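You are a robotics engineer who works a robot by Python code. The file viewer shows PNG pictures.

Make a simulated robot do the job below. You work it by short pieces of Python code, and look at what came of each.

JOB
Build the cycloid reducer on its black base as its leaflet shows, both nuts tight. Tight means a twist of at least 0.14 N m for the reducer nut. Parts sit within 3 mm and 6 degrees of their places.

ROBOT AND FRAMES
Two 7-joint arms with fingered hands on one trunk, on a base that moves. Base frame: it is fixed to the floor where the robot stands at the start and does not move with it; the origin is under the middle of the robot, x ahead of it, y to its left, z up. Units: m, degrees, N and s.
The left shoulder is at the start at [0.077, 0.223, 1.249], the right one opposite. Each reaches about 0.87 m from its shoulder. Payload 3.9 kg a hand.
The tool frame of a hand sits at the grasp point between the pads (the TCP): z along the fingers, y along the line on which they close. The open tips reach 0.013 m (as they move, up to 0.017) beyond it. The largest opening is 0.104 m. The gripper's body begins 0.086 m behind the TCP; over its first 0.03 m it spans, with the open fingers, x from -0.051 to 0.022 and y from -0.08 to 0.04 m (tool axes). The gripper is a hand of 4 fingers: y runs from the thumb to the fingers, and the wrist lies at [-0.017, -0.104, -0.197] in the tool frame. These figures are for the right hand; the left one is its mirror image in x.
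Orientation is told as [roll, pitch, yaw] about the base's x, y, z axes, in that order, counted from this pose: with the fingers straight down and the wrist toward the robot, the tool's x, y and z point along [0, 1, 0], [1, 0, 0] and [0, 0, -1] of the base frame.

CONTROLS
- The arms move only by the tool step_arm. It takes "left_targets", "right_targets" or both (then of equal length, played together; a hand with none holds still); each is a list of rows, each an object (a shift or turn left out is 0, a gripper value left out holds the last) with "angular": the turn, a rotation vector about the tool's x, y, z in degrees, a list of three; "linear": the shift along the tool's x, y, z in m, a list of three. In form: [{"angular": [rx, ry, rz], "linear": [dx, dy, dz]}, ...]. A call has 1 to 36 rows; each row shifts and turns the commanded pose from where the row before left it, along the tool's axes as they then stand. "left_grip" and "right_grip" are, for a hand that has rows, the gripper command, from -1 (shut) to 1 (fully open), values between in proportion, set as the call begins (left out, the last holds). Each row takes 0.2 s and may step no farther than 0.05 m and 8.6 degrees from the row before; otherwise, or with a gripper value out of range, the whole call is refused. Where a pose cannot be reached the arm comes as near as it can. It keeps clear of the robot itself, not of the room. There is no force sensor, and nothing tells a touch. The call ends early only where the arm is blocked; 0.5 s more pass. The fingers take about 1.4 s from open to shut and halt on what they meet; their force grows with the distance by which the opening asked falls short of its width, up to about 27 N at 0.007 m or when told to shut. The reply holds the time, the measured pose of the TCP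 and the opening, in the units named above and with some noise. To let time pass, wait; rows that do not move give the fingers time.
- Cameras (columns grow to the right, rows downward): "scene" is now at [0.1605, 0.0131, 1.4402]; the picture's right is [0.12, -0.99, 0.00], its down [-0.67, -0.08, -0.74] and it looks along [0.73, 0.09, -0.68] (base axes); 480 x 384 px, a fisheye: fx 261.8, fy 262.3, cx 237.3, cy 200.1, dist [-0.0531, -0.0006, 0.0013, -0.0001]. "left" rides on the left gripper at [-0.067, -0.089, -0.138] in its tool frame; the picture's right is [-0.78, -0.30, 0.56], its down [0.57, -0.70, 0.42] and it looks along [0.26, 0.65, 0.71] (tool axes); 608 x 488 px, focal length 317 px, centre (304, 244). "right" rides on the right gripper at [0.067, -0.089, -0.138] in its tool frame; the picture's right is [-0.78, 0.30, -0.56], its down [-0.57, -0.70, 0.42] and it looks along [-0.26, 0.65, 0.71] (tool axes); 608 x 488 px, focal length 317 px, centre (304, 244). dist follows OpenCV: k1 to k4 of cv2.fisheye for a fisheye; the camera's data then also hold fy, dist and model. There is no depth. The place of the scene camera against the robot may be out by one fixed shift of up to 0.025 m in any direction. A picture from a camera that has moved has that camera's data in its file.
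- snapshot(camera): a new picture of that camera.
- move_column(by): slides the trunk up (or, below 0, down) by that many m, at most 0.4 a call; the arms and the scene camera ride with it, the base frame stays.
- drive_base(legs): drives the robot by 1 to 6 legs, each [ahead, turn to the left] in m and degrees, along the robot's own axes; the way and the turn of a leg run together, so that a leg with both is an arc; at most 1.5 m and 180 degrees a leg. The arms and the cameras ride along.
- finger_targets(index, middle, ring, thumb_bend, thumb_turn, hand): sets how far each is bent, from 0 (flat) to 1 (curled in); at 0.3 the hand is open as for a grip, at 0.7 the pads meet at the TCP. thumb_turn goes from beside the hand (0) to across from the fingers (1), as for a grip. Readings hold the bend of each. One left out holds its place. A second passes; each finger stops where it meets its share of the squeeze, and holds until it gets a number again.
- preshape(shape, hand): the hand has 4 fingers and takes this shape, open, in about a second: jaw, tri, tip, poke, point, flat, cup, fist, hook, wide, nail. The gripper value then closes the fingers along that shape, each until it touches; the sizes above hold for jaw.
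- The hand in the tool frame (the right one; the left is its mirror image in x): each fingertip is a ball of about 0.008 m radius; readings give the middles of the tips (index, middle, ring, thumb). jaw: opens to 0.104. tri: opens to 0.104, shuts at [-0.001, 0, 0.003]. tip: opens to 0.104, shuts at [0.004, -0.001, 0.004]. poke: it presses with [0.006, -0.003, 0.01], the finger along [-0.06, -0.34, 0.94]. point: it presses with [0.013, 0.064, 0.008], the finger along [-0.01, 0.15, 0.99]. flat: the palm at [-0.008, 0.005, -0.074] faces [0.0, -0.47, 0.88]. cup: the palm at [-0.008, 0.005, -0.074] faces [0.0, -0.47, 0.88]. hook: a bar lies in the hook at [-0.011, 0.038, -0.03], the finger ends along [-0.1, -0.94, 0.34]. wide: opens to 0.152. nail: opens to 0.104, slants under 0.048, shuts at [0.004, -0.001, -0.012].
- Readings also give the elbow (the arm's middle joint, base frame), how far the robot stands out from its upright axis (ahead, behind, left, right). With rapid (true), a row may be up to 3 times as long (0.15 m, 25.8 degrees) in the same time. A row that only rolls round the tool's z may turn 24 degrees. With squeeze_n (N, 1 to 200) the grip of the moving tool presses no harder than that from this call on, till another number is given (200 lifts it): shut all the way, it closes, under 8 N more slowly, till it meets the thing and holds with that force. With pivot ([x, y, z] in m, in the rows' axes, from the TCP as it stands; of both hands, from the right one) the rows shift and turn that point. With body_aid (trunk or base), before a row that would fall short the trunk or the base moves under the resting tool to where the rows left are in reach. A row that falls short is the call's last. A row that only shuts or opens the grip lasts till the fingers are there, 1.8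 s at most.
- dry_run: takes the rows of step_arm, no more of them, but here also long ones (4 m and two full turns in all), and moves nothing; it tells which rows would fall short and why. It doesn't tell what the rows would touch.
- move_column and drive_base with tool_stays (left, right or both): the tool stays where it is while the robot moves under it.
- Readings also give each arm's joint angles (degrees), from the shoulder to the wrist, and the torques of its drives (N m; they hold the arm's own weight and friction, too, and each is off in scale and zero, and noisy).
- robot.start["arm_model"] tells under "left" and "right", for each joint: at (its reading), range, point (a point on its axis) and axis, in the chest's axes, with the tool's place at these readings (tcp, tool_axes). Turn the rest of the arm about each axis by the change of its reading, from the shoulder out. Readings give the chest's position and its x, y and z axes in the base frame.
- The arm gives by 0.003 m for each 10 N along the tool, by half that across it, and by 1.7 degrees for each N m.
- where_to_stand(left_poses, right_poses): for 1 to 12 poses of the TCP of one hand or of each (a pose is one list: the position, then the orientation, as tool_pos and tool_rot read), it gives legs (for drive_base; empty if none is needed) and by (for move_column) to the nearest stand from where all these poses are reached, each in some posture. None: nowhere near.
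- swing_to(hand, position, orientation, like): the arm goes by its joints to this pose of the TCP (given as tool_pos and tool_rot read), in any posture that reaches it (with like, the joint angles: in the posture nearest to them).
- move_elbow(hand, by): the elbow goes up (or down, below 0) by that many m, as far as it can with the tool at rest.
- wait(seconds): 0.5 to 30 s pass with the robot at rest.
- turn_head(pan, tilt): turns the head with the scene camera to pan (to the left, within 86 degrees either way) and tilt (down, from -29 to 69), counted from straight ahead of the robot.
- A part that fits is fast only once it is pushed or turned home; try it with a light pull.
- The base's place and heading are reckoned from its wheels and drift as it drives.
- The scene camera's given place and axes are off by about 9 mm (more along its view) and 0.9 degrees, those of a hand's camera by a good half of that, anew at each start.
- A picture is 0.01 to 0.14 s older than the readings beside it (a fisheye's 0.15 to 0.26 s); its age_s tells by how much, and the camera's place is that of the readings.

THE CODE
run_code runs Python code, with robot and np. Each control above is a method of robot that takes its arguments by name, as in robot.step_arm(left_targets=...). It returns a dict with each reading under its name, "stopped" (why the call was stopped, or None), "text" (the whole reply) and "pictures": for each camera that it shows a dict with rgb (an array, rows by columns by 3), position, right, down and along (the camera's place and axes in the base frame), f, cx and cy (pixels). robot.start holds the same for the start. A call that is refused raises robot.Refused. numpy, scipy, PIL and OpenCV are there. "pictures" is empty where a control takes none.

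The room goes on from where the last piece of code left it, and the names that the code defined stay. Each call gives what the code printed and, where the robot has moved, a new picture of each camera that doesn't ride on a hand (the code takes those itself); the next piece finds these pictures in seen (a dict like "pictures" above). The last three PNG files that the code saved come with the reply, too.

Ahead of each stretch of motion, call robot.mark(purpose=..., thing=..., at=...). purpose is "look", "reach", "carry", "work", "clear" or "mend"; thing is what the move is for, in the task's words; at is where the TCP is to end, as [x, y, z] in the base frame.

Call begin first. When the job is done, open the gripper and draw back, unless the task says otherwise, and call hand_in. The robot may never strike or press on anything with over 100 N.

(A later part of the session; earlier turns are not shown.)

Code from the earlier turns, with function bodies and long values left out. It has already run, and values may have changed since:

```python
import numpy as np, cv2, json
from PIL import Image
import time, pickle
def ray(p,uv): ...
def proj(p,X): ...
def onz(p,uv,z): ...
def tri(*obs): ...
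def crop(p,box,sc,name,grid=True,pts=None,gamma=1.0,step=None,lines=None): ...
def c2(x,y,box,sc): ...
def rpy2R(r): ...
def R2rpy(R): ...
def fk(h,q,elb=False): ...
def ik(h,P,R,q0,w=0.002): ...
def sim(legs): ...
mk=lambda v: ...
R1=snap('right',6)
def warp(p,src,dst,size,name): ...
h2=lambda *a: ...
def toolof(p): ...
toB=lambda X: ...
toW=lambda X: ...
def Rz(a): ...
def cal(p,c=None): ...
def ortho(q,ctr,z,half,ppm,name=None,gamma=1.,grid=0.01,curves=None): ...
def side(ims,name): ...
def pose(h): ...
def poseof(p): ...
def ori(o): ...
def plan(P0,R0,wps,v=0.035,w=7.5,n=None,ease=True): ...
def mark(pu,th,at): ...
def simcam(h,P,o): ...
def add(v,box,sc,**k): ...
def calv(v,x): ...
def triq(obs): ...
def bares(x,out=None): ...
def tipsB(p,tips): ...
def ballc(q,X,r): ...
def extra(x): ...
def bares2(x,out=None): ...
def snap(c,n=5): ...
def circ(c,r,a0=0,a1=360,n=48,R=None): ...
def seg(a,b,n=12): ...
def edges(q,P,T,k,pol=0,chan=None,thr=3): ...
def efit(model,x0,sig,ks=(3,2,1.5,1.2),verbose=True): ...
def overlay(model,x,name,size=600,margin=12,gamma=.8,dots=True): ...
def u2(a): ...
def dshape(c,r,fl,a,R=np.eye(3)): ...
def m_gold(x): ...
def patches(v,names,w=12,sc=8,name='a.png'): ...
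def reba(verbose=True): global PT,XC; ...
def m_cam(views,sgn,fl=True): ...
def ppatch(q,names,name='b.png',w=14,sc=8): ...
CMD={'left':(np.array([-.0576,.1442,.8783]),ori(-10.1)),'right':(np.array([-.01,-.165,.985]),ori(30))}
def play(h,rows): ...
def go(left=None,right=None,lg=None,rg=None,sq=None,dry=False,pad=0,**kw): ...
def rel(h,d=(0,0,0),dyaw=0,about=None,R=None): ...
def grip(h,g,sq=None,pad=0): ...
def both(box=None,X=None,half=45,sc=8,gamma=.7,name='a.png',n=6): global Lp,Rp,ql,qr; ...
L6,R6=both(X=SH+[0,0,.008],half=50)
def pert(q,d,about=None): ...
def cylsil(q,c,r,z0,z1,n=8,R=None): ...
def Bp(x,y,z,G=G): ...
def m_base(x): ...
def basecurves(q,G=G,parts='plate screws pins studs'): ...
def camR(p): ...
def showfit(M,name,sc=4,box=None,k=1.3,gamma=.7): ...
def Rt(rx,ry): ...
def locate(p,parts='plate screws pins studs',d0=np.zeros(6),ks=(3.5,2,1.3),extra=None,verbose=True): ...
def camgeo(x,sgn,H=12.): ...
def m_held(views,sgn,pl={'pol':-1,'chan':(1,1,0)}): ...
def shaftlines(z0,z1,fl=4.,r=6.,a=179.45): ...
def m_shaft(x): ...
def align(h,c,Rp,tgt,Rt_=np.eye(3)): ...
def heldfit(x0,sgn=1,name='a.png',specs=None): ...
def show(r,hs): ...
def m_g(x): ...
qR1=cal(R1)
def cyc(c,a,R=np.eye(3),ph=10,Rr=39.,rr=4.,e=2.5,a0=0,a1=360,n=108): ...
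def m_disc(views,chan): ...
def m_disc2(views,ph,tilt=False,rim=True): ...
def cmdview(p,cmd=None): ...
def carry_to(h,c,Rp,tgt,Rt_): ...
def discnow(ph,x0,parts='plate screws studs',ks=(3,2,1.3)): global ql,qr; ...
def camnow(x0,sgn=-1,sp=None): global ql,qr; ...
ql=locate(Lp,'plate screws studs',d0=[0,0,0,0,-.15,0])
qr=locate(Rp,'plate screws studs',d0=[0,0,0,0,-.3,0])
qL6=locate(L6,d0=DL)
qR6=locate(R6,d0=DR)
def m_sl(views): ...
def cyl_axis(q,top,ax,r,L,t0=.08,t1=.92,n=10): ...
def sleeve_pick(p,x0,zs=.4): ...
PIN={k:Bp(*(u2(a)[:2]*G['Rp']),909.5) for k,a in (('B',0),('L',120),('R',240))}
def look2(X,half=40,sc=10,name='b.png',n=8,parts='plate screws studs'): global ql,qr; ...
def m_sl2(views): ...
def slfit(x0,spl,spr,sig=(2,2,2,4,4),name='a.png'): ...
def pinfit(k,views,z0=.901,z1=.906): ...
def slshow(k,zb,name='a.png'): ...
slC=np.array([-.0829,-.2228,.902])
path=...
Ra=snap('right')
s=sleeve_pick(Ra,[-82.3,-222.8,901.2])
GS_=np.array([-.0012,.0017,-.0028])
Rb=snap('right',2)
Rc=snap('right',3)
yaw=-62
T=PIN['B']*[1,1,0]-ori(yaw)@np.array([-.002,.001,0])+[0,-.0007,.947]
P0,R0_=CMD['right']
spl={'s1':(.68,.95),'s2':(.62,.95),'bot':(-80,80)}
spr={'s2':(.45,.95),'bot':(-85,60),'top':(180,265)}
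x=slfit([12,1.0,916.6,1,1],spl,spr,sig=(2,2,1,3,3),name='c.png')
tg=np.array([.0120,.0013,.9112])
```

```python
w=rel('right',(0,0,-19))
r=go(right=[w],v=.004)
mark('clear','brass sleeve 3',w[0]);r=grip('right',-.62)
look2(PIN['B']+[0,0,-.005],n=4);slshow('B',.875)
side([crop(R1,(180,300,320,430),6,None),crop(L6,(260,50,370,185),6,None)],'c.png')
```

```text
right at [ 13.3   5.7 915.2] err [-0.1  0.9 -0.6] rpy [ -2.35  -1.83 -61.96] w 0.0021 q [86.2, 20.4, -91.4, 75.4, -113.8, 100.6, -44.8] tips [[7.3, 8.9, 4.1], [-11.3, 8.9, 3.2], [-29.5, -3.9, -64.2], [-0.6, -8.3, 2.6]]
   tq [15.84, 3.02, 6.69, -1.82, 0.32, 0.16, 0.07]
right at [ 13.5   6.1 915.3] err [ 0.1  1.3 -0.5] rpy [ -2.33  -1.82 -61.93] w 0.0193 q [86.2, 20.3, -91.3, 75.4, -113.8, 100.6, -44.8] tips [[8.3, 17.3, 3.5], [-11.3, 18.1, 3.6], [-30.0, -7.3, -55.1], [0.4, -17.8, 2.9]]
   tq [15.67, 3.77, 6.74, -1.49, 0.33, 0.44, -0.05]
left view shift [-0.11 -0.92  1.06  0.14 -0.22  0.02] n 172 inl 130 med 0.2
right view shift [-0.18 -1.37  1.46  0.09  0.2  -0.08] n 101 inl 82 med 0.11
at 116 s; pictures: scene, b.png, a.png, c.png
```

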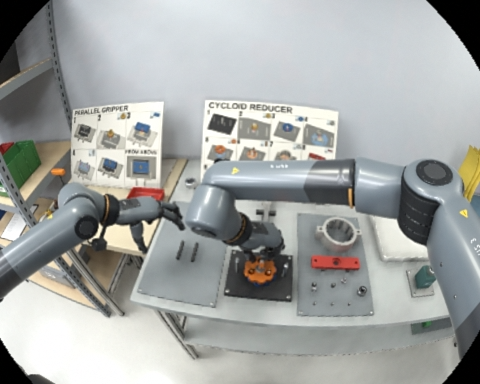

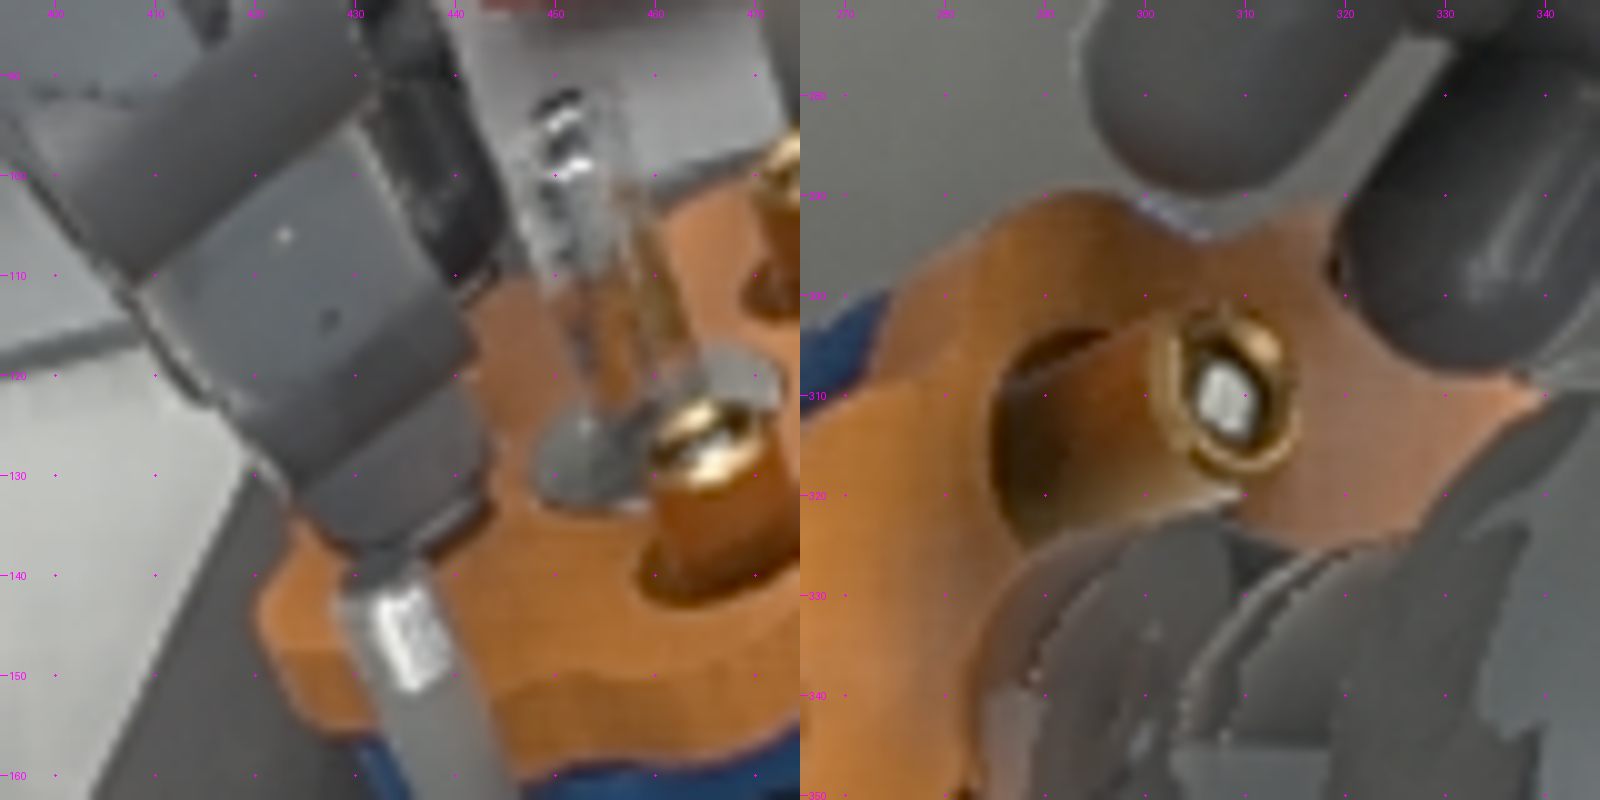

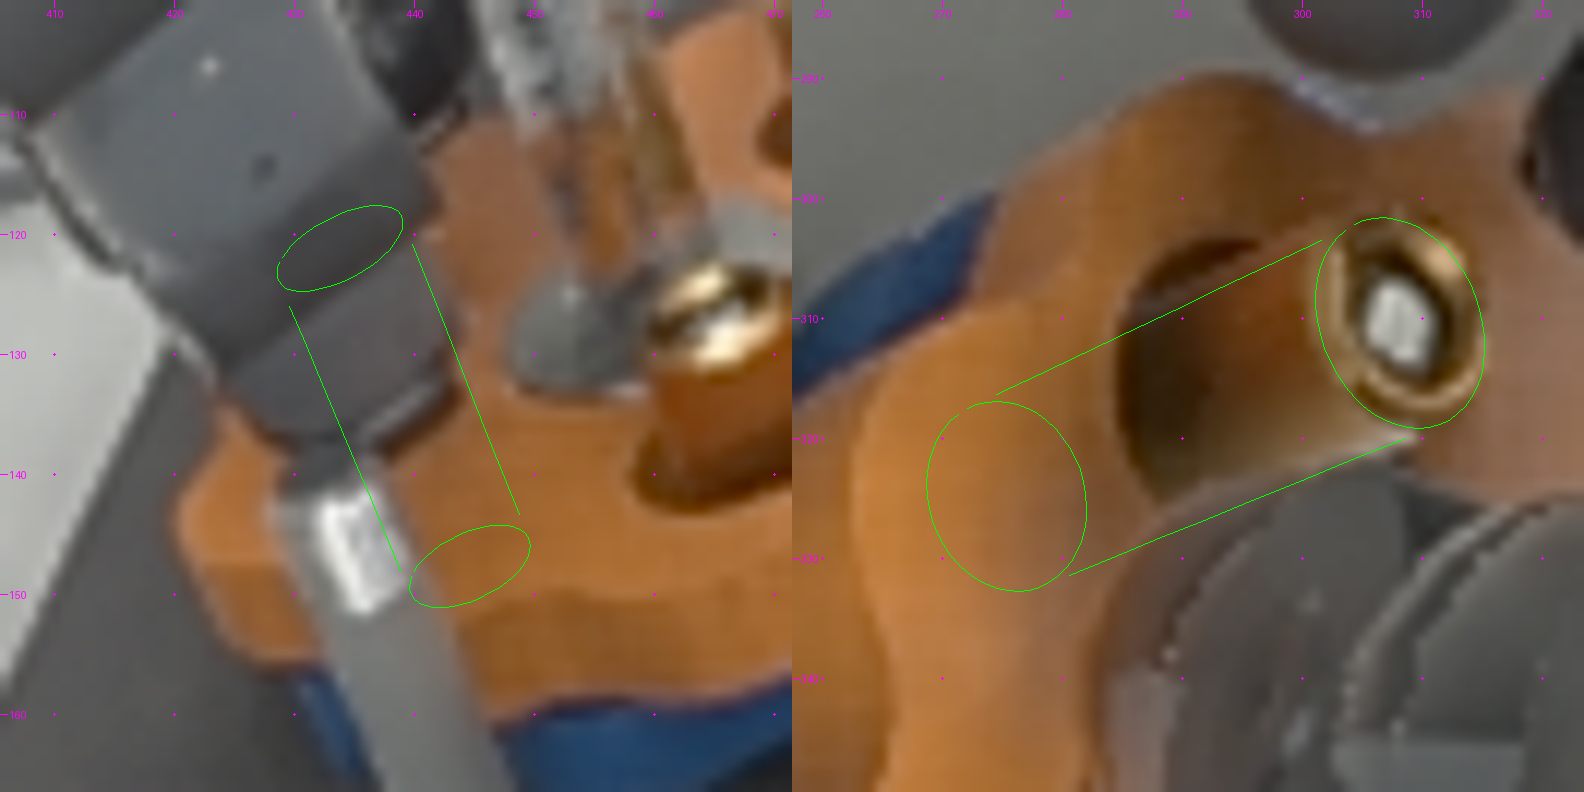

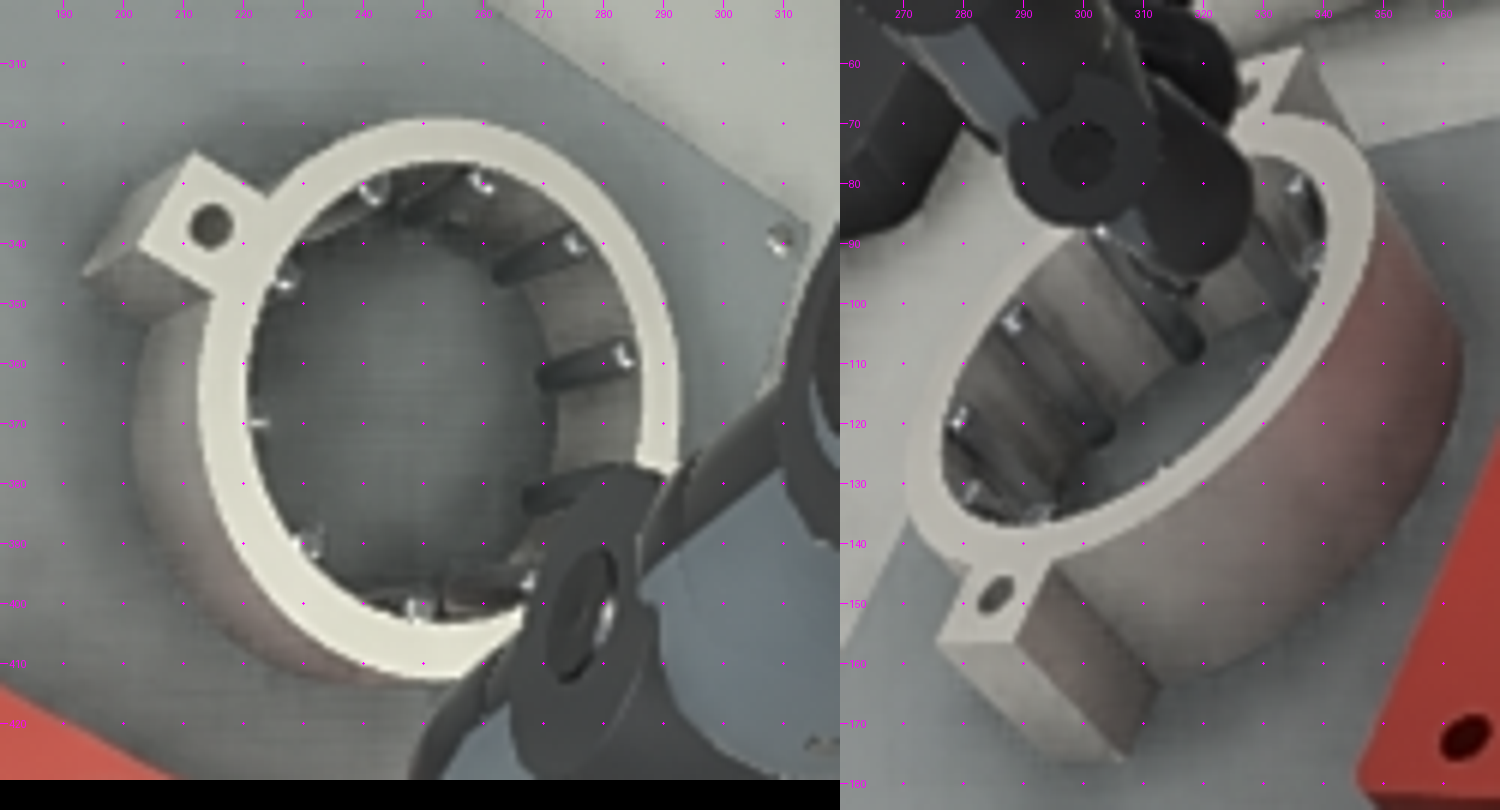

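```python
def m_ring(views,side_=False):
    def m(x):
        c=x[:3]/1000;R=Rt(x[4],x[5])@Rz(x[3]);out=[];Ro,Ri,rh,Rh,H,lw,ll=x[6:13]/1000
        for q in views:
            o={'thr':5}
            out+=[(q,circ(c,Ro,-76,76,36,R),o),(q,circ(c,Ro,104,256,36,R),o),(q,circ(c,Ri,0,360,60,R),{'pol':-1,'thr':5})]
            for s in(1,-1):
                out.append((q,circ(c+R@[0,s*Rh,0],rh,n=20,R=R),{'pol':-1,'thr':5}))
                P=[c+R@np.array(v)*1 for v in([s*lw,s*.0505,0],[s*lw,s*ll,0],[-s*lw,s*ll,0],[-s*lw,s*.0505,0])]
                out+=[(q,seg(P[i],P[i+1],8),o) for i in range(3)]
            if side_:
                az=np.degrees(np.arctan2(*(R.T@(q['position']-c))[[1,0]])); out.append((q,circ(c-R[:,2]*H,Ro,az-70,az+70,30,R),{}))
        return out
    return m
vs=[qR1,qL6,ql]
m=m_ring(vs,True);xr=efit(m,[125.3,-210,903.8,-1.2,0,0,51,42,4.2,57,38,10,67],[2,2,2,2,.01,.01,1,1,.5,.5,3,1,1],ks=(3,2,1.3))
side([showfit([k for k in m(xr) if k[0] is q],None,5) for q in vs],'a.png')
def m_br(views,bot=False):
    def m(x):
        c=x[:3]/1000;R=Rt(x[4],x[5])@Rz(x[3]);out=[];a,b,rh,Rh,rc,T=x[6:12]/1000
        for q in views:
            out.append((q,circ(c,rc,n=40,R=R),{'thr':3}))
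            for s in(1,-1): out.append((q,circ(c+R@[0,s*Rh,0],rh,n=20,R=R),{'thr':4}))
            C=[c+R@np.array(v) for v in([a,b,0],[-a,b,0],[-a,-b,0],[a,-b,0])]
            for i in range(4):
                A,B=C[i],C[(i+1)%4];t=B-A;nrm=np.cross(t,R[:,2]);s=nrm@(q['position']-A)/np.linalg.norm(nrm);n=10 if i%2==0 else 30
                out.append((q,seg(A+t*.03,B-t*.03,n),{'thr':3}))
                if bot: out.append((q,seg(A+t*.03-R[:,2]*T,B-t*.03-R[:,2]*T,n),{'thr':3 if s>.02 else 1e9}))
        return out
    return m
vs=[qR1,qL6,qR6]
m=m_br(vs,True);xbr=efit(m,[32.2,-193.5,885.6,-.6,0,0,16,68,4.2,57,12.2,10],[2,2,2,2,.01,.01,2,2,.5,.5,1,2],ks=(4,3,2,1.3))
side([showfit([k for k in m(xbr) if k[0] is q],None,5) for q in vs],'b.png')
```

```text
fit [ 124.76 -210.12  904.95   -0.86   -0.01   -0.     50.77   41.74    3.91   56.53   35.47   10.06   66.76] sd [0.04 0.04 0.05 0.05 0.01 0.01 0.03 0.04 0.05 0.07 0.11 0.05 0.08] n 456 med 0.12
fit [  31.98 -193.52  886.16   -0.6    -0.01    0.     17.06   66.78    4.02   56.75   13.18    9.83] sd [0.02 0.03 0.04 0.03 0.01 0.01 0.02 0.04 0.03 0.05 0.03 0.07] n 517 med 0.16
at 116 s; pictures: a.png, b.png
```

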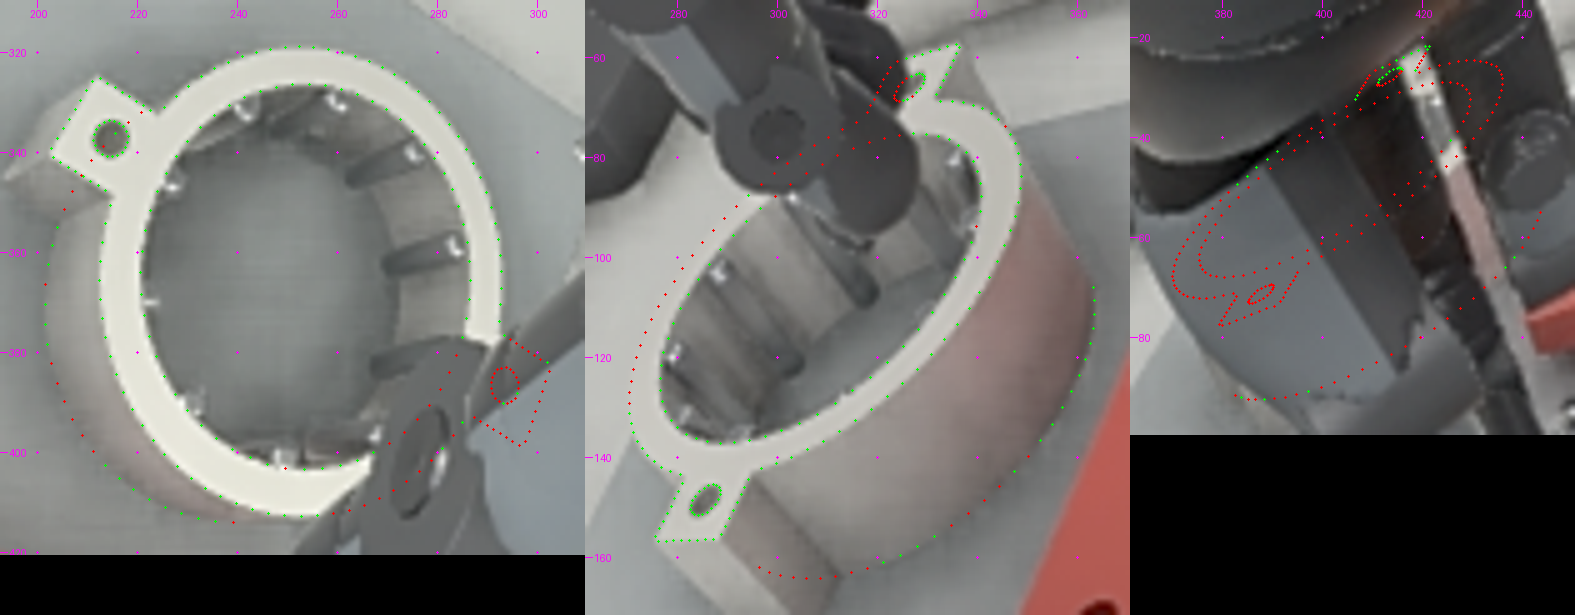

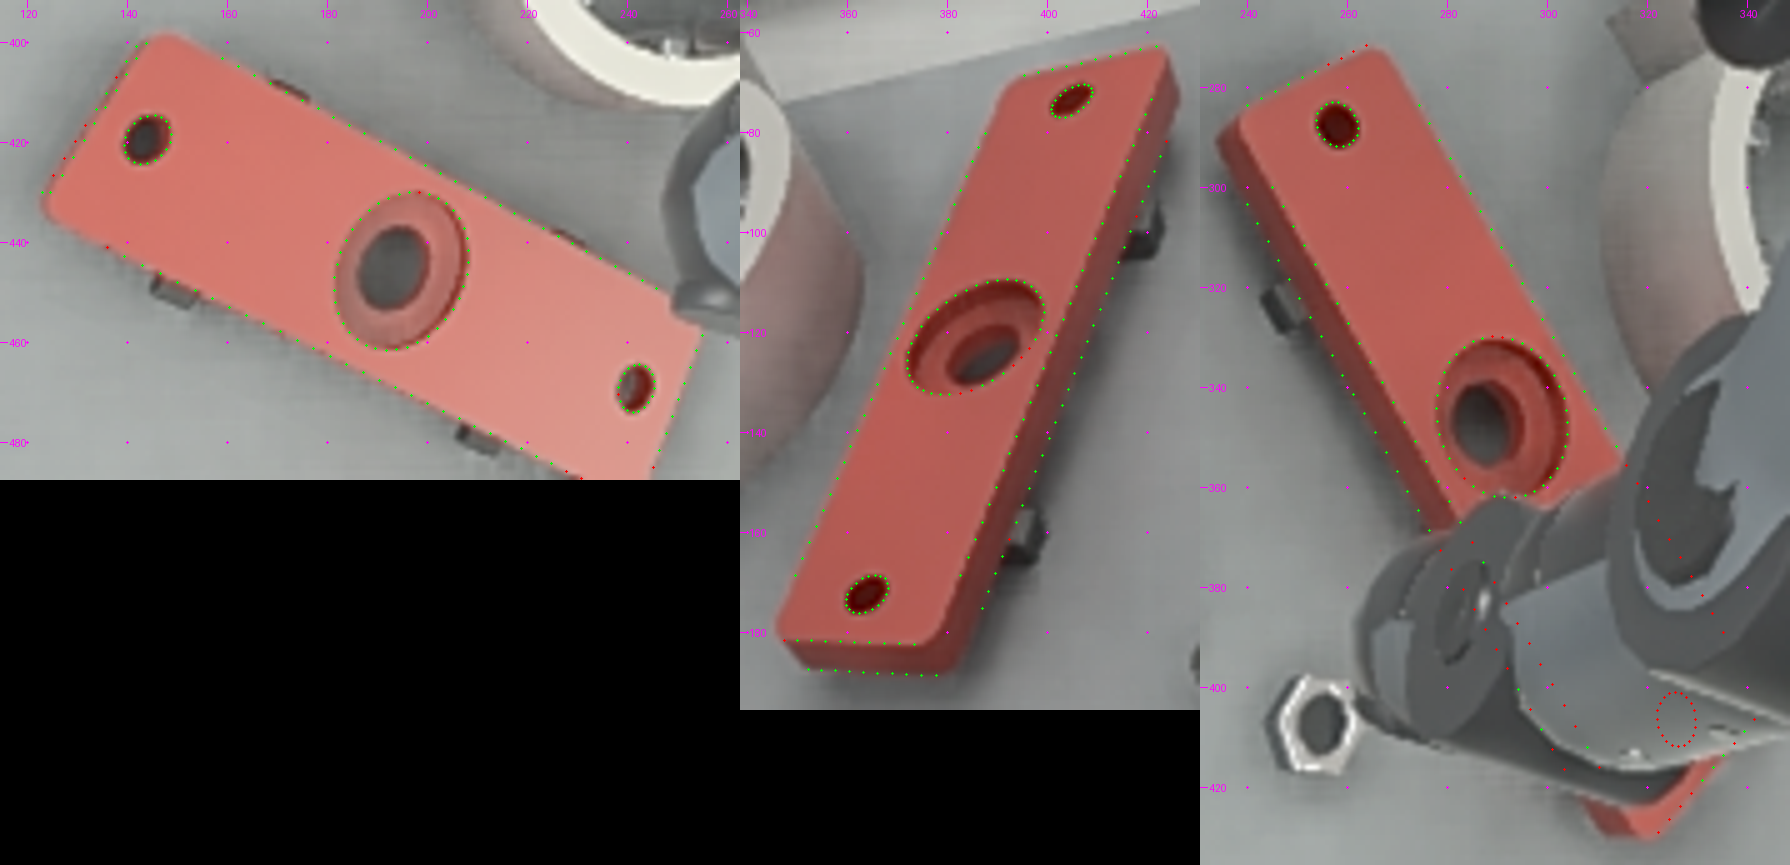

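```python
rc=np.array([.1248,-.2101,.905]);yaw=-0.86
P0=CMD['right'][0]
path=[(P0+[0,0,.02],[-1.5,-1.2,-62]),(P0+[.004,-.006,.038],-59),(np.array([.07,-.11,.962]),-30),(rc+[-.004,.006,.047],-4),(rc+[0,0,.04],yaw)]
mark('reach','ring housing',rc)
r=go(right=path,rg=.6,v=.033)
r=robot.preshape(shape='wide',hand='right');show(r,['right'])
Ra=snap('right');q=cmdview(Ra);RP=xr[6:].copy();RP[:4]=[51,42,4.0,56.9];RP[4]=35.8;RP[6]=67.1
m=m_ring([q]);x=efit(m,np.r_[124.8,-210.1,904,-.86,0,0,RP],[3,3,3,2,.3,.3]+[.01]*7,ks=(5,3,2,1.3))
showfit(m(x),'a.png',5);Image.fromarray(Ra['rgb']).save('b.png')
```

```text
right at [ 126.1 -209.4  945.1] err [1.3 0.7 0.1] rpy [-0.07 -0.12 -0.7 ] w 0.0847 q [83.5, 69.0, -97.6, 91.8, -114.5, 41.0, -121.4] tips [[11.3, 48.5, 4.2], [-10.5, 49.4, 4.3], [-30.3, -6.7, -54.2], [0.6, -51.3, 3.6]]
   tq [14.91, 5.21, 7.7, -2.22, 0.43, -0.52, 0.01]
right at [ 125.7 -209.3  945.2] err [0.9 0.8 0.2] rpy [-0.04 -0.17 -0.87] w 0.1509 q [83.5, 69.0, -97.6, 91.9, -114.7, 41.1, -121.1] tips [[14.8, 82.0, -14.0], [-11.0, 83.2, -12.4], [-35.8, 73.4, -12.1], [0.0, -83.9, -13.9]]
   tq [15.43, 3.88, 7.74, -2.39, 0.35, -0.51, -0.05]
fit [ 124.84 -210.88  904.03   -0.97   -0.24    0.09   50.99   42.01    4.01   56.9    35.8    10.06   67.1 ] sd [0.05 0.03 0.12 0.06 0.09 0.09 0.01 0.01 0.01 0.01 0.01 0.01 0.01] n 159 med 0.09
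at 120 s; pictures: scene, a.png, b.png
```

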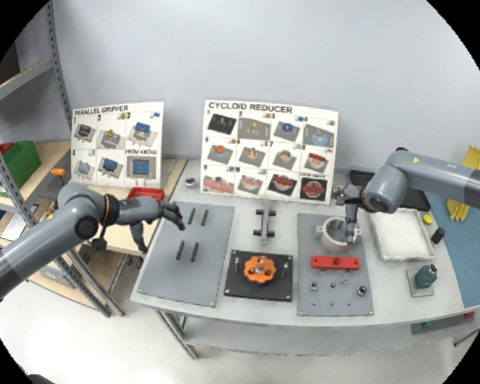

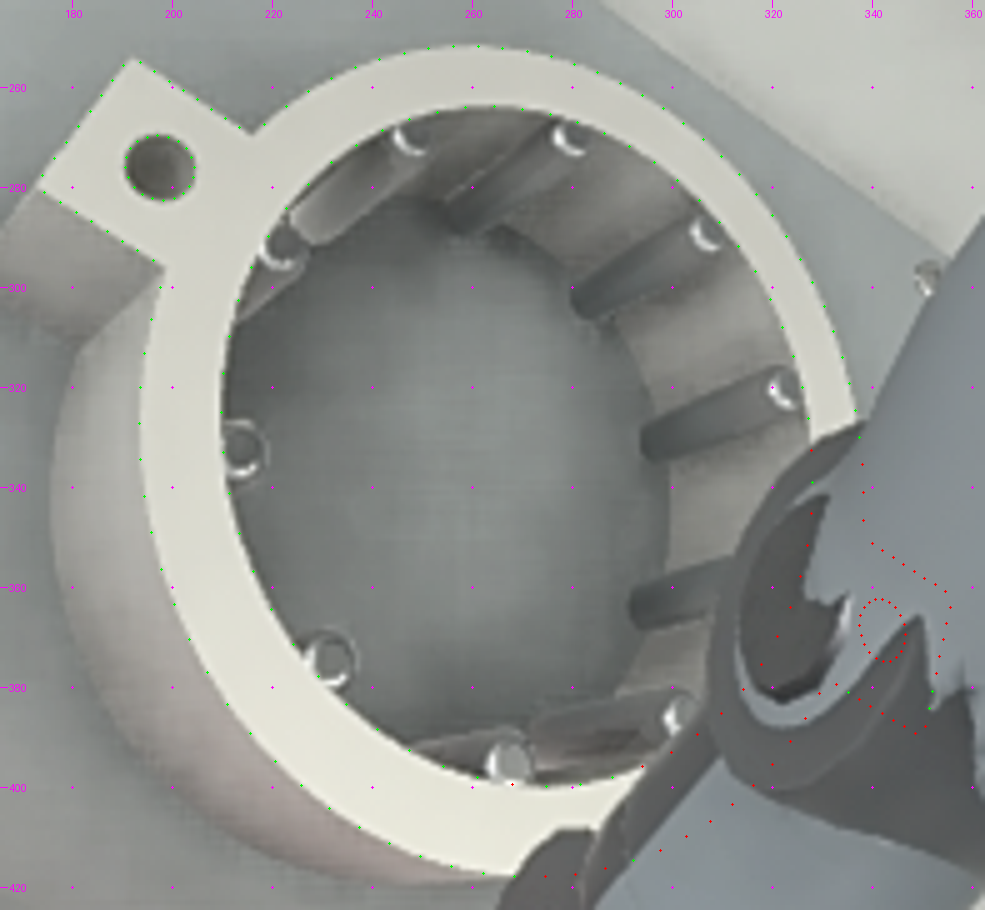

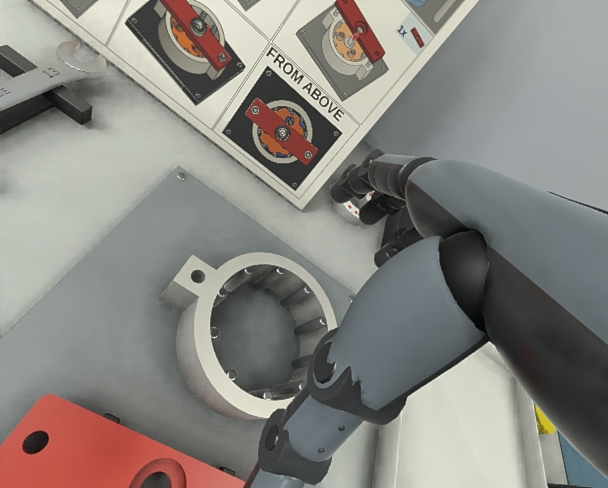

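```python
crop(Ra,(150,0,370,200),6,'c.png',grid=False)
yaw=x[3];T=x[:3]/1000+u2(yaw+90)*.005+[0,0,-.0055]
r=go(right=[(T,yaw)],rg=.62,v=.012)
Rb=snap('right',2)
r=grip('right',-1,sq=200)
Rc=snap('right');q=cmdview(Rc);m=m_ring([q]);x=efit(m,x,[3,3,3,2,2,2]+[.01]*7,ks=(5,3,2,1.3))
side([Image.fromarray(Rb['rgb']),showfit(m(x),None,3)],'a.png')
```

```text
right at [ 126.  -204.1  901.4] err [1.1 1.8 2.8] rpy [-0.05 -0.   -0.79] w 0.124 q [79.6, 64.7, -98.1, 88.6, -120.0, 38.6, -116.6] tips [[12.3, 67.1, -2.2], [-11.4, 69.6, -1.3], [-35.6, 69.1, -5.5], [-1.4, -69.5, -3.9]]
   tq [15.75, 5.12, 7.22, -2.42, 0.36, -0.4, 0.0]
right at [ 125.3 -203.9  901.4] err [0.4 1.9 2.8] rpy [-0.03  0.37 -0.81] w 0.0944 q [79.7, 64.6, -98.1, 88.3, -119.2, 38.8, -117.4] tips [[12.5, 52.5, 4.4], [-10.9, 54.7, 4.1], [-34.2, 47.5, -0.2], [-0.4, -55.9, 1.3]]
   tq [14.05, 4.54, 6.11, -1.16, 0.31, -0.22, -0.14]
fit [ 123.25 -211.29  900.89   -0.79   -0.21   -0.28   50.99   42.01    4.02   56.9    35.8    10.06   67.1 ] sd [0.04 0.04 0.07 0.06 0.08 0.07 0.01 0.01 0.01 0.01 0.01 0.01 0.01] n 125 med 0.13
at 123 s; pictures: scene, c.png, a.png
```

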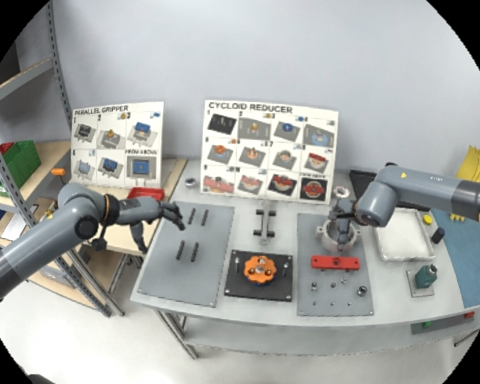

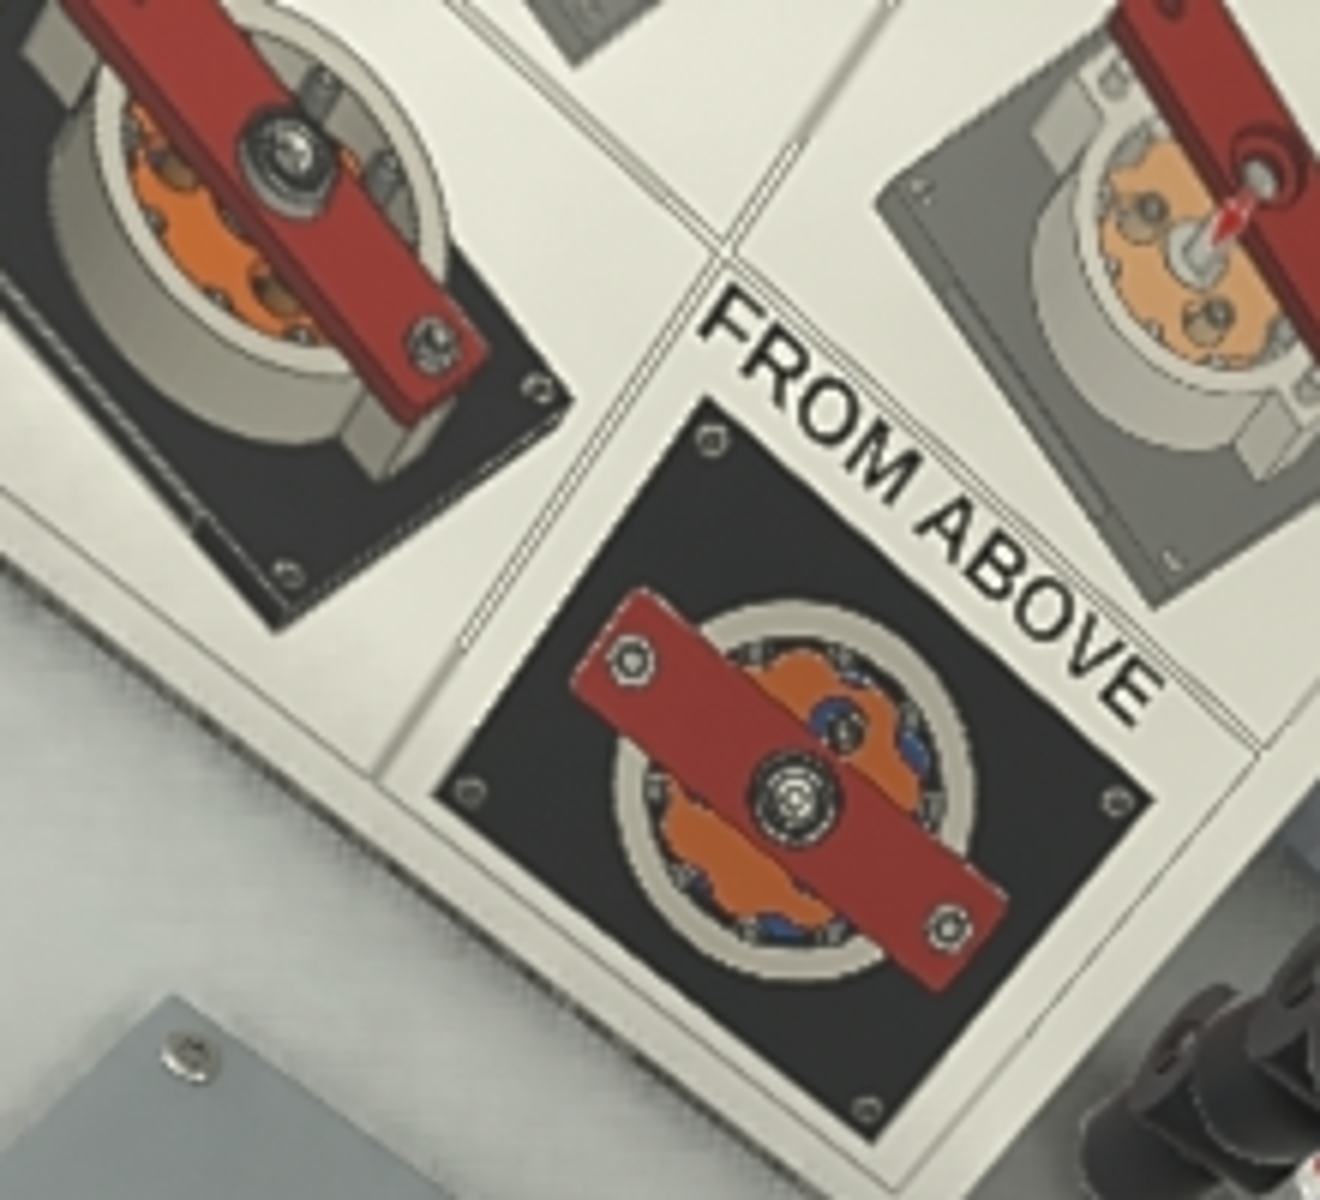

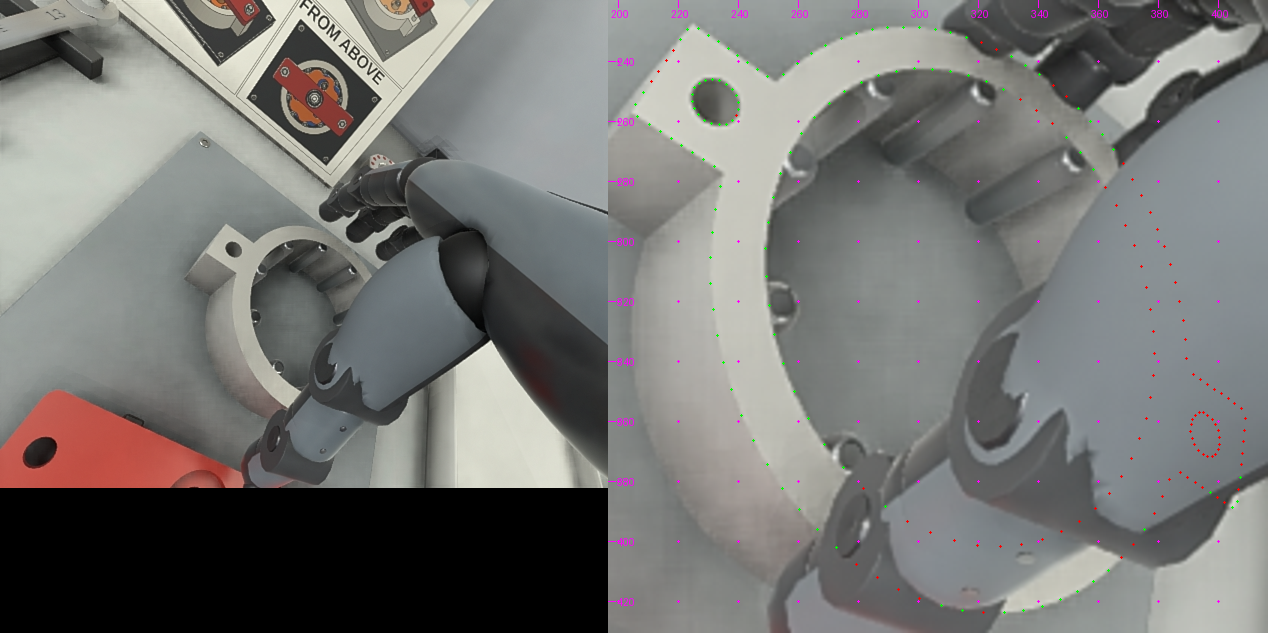

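```python
BC=Bp(0,0,0)
w=carry_to('right',x[:3]/1000,Rz(x[3]),BC+[0,-.0005,.9715],Rz(-.55))
P0,R0_=CMD['right'];mark('carry','ring housing',w[0])
r=go(right=[(P0+[0,0,.025],R0_),(P0+[-.015,.022,.072],R0_),(w[0]+[.03,-.05,.012],w[1]),w],v=.025)
look2(BC+[0,0,.95],half=100,sc=4)
def ringnow(x0,ks=(4,3,2,1.3),side_=False):
    m=m_ring([ql,qr],side_);x=efit(m,np.r_[x0,RP],[3,3,3,2,2,2]+[.01]*7,ks=ks)
    side([showfit([k for k in m(x) if k[0] is q],None,s) for q,s in((ql,5),(qr,4))],'a.png');return x
x=ringnow([-10.5,1.3,971,-.55,0,0],ks=(6,4,3,2,1.3))
```

```text
right at [ -9.2   7.9 970.8] err [-0.3  1.5  1.7] rpy [ 0.02 -0.03 -0.86] w 0.0308 q [93.6, 46.0, -92.8, 110.6, -124.3, 70.5, -83.8] tips [[10.5, 38.8, 3.8], [-11.1, 29.0, 4.3], [-33.4, 36.1, 0.1], [-0.5, -11.8, 3.2]]
   tq [13.63, 4.05, 6.63, -1.9, 0.15, -0.12, -0.08]
left view shift [-0.02 -0.86  1.26 -0.05 -0.14 -0.02] n 158 inl 112 med 0.18
right view shift [ 1.37 -0.85 -0.1  -0.18 -0.24  0.12] n 142 inl 107 med 0.14
fit [-12.23   1.67 972.83   0.34  -0.4   -0.1   51.    42.     4.    56.9   35.8   10.06  67.1 ] sd [0.05 0.08 0.06 0.07 0.06 0.09 0.01 0.01 0.01 0.01 0.01 0.01 0.01] n 125 med 0.53
at 127 s; pictures: scene, b.png, a.png
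```

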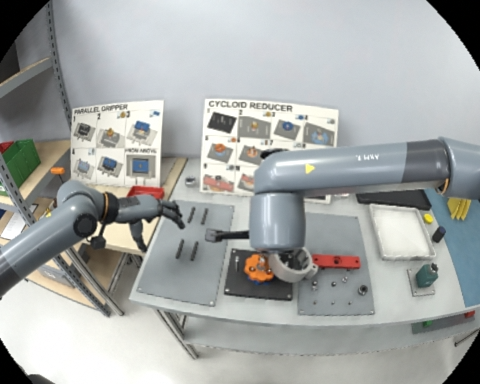

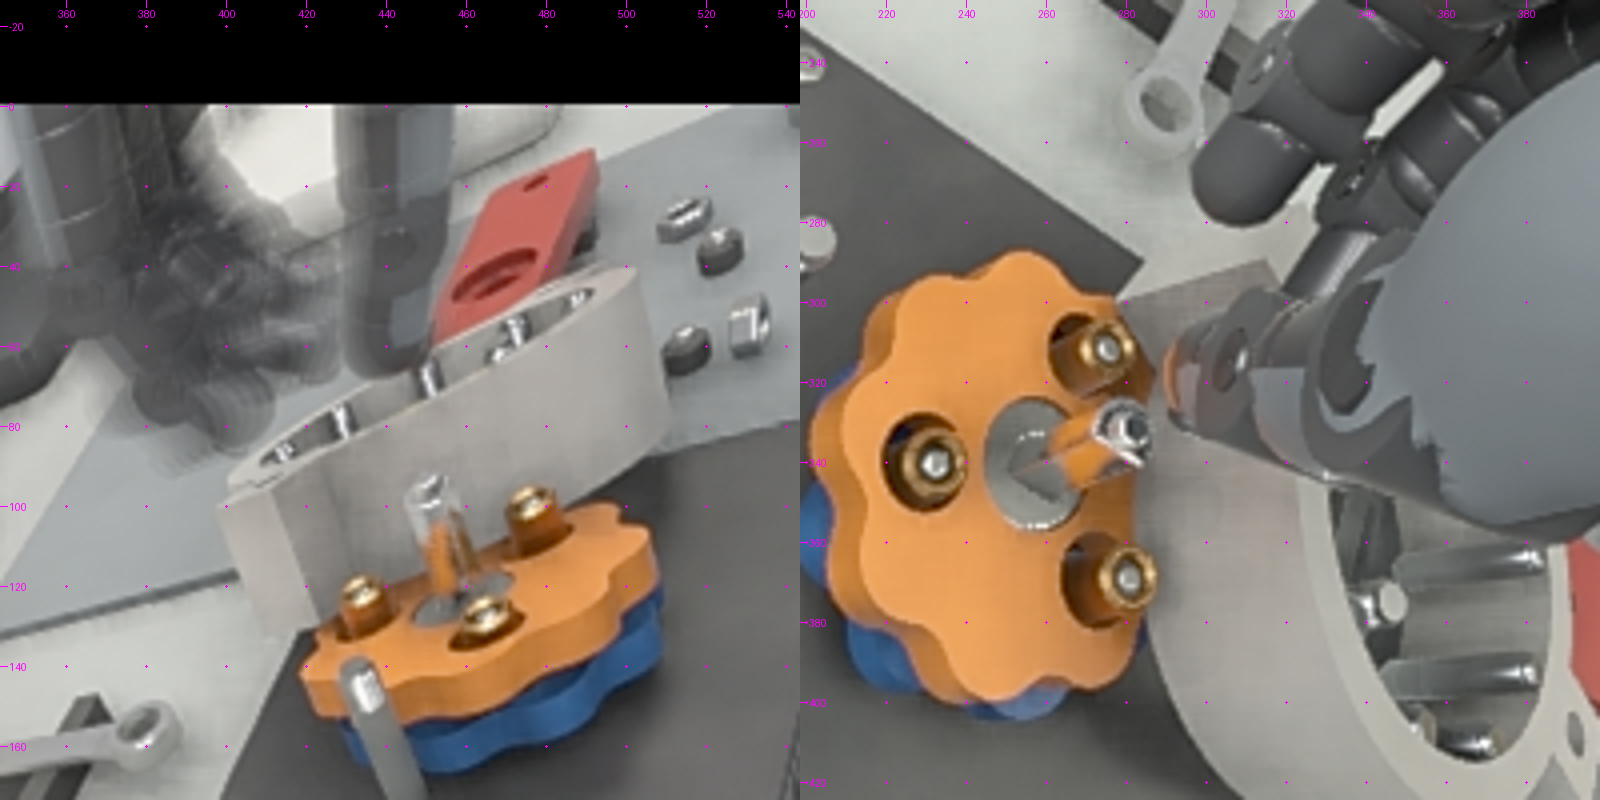

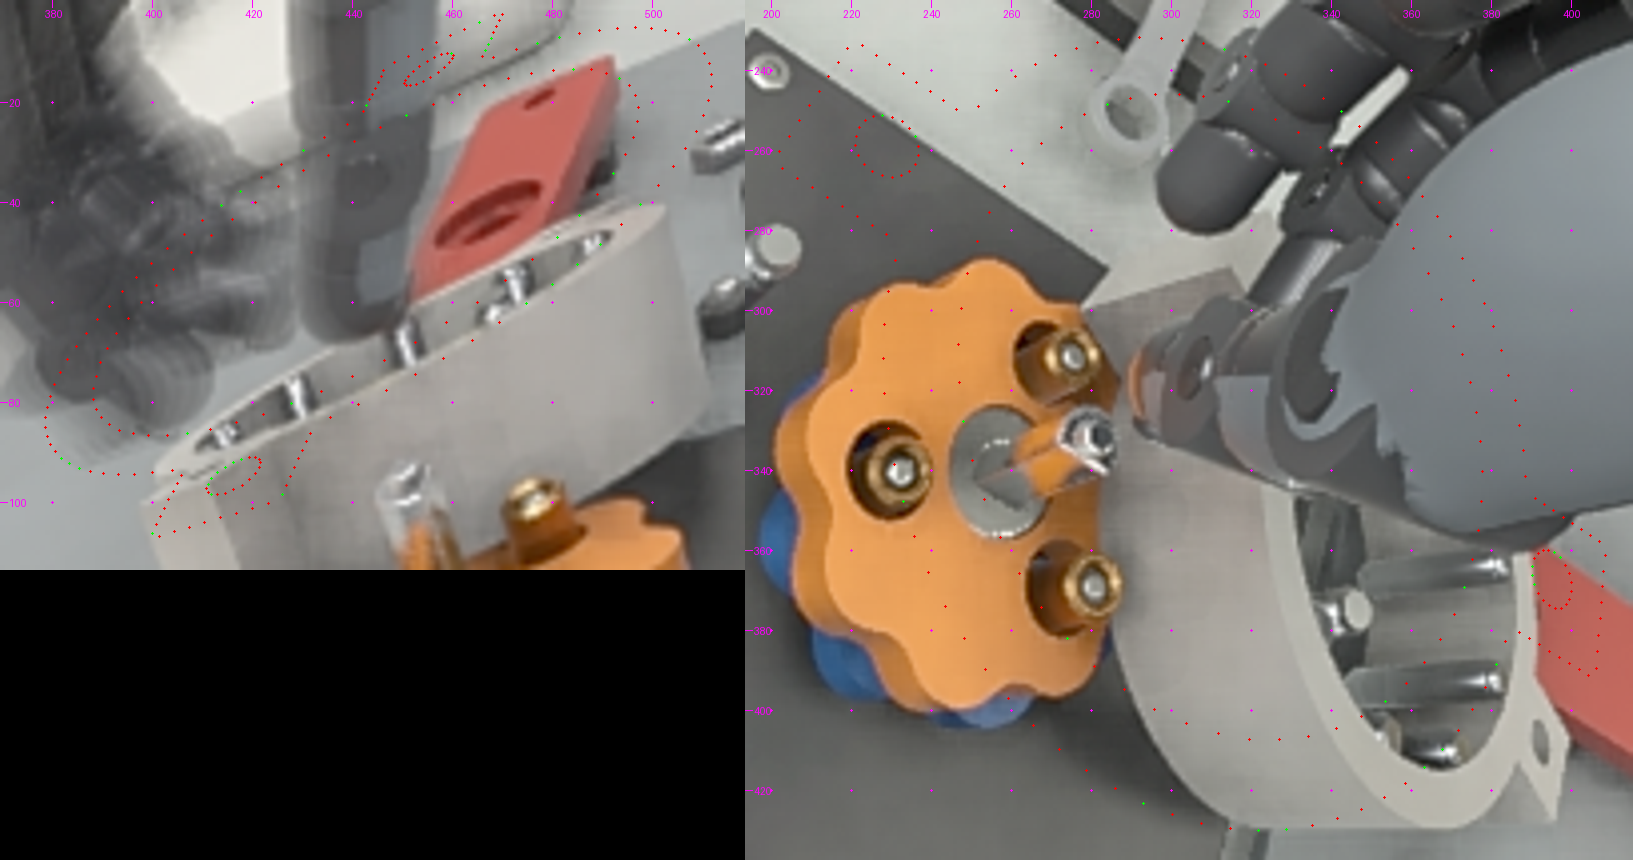

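```python
time.sleep(1.5)
look2(BC+[0,-.05,.91],half=100,sc=4)
Sm=snap('scene',5)
Image.fromarray(np.hstack([Lp['rgb'],Rp['rgb']])).save('a.png')
crop(Sm,(210,200,390,330),7,'c.png')
Lm,Rm,qlm,qrm=Lp,Rp,ql,qr
```

```text
left view shift [ 0.01 -0.86  1.23 -0.07 -0.15 -0.04] n 158 inl 111 med 0.2
right view shift [ 1.37 -0.85 -0.1  -0.17 -0.24  0.12] n 142 inl 107 med 0.14
at 127 s; pictures: b.png, a.png, c.png
```

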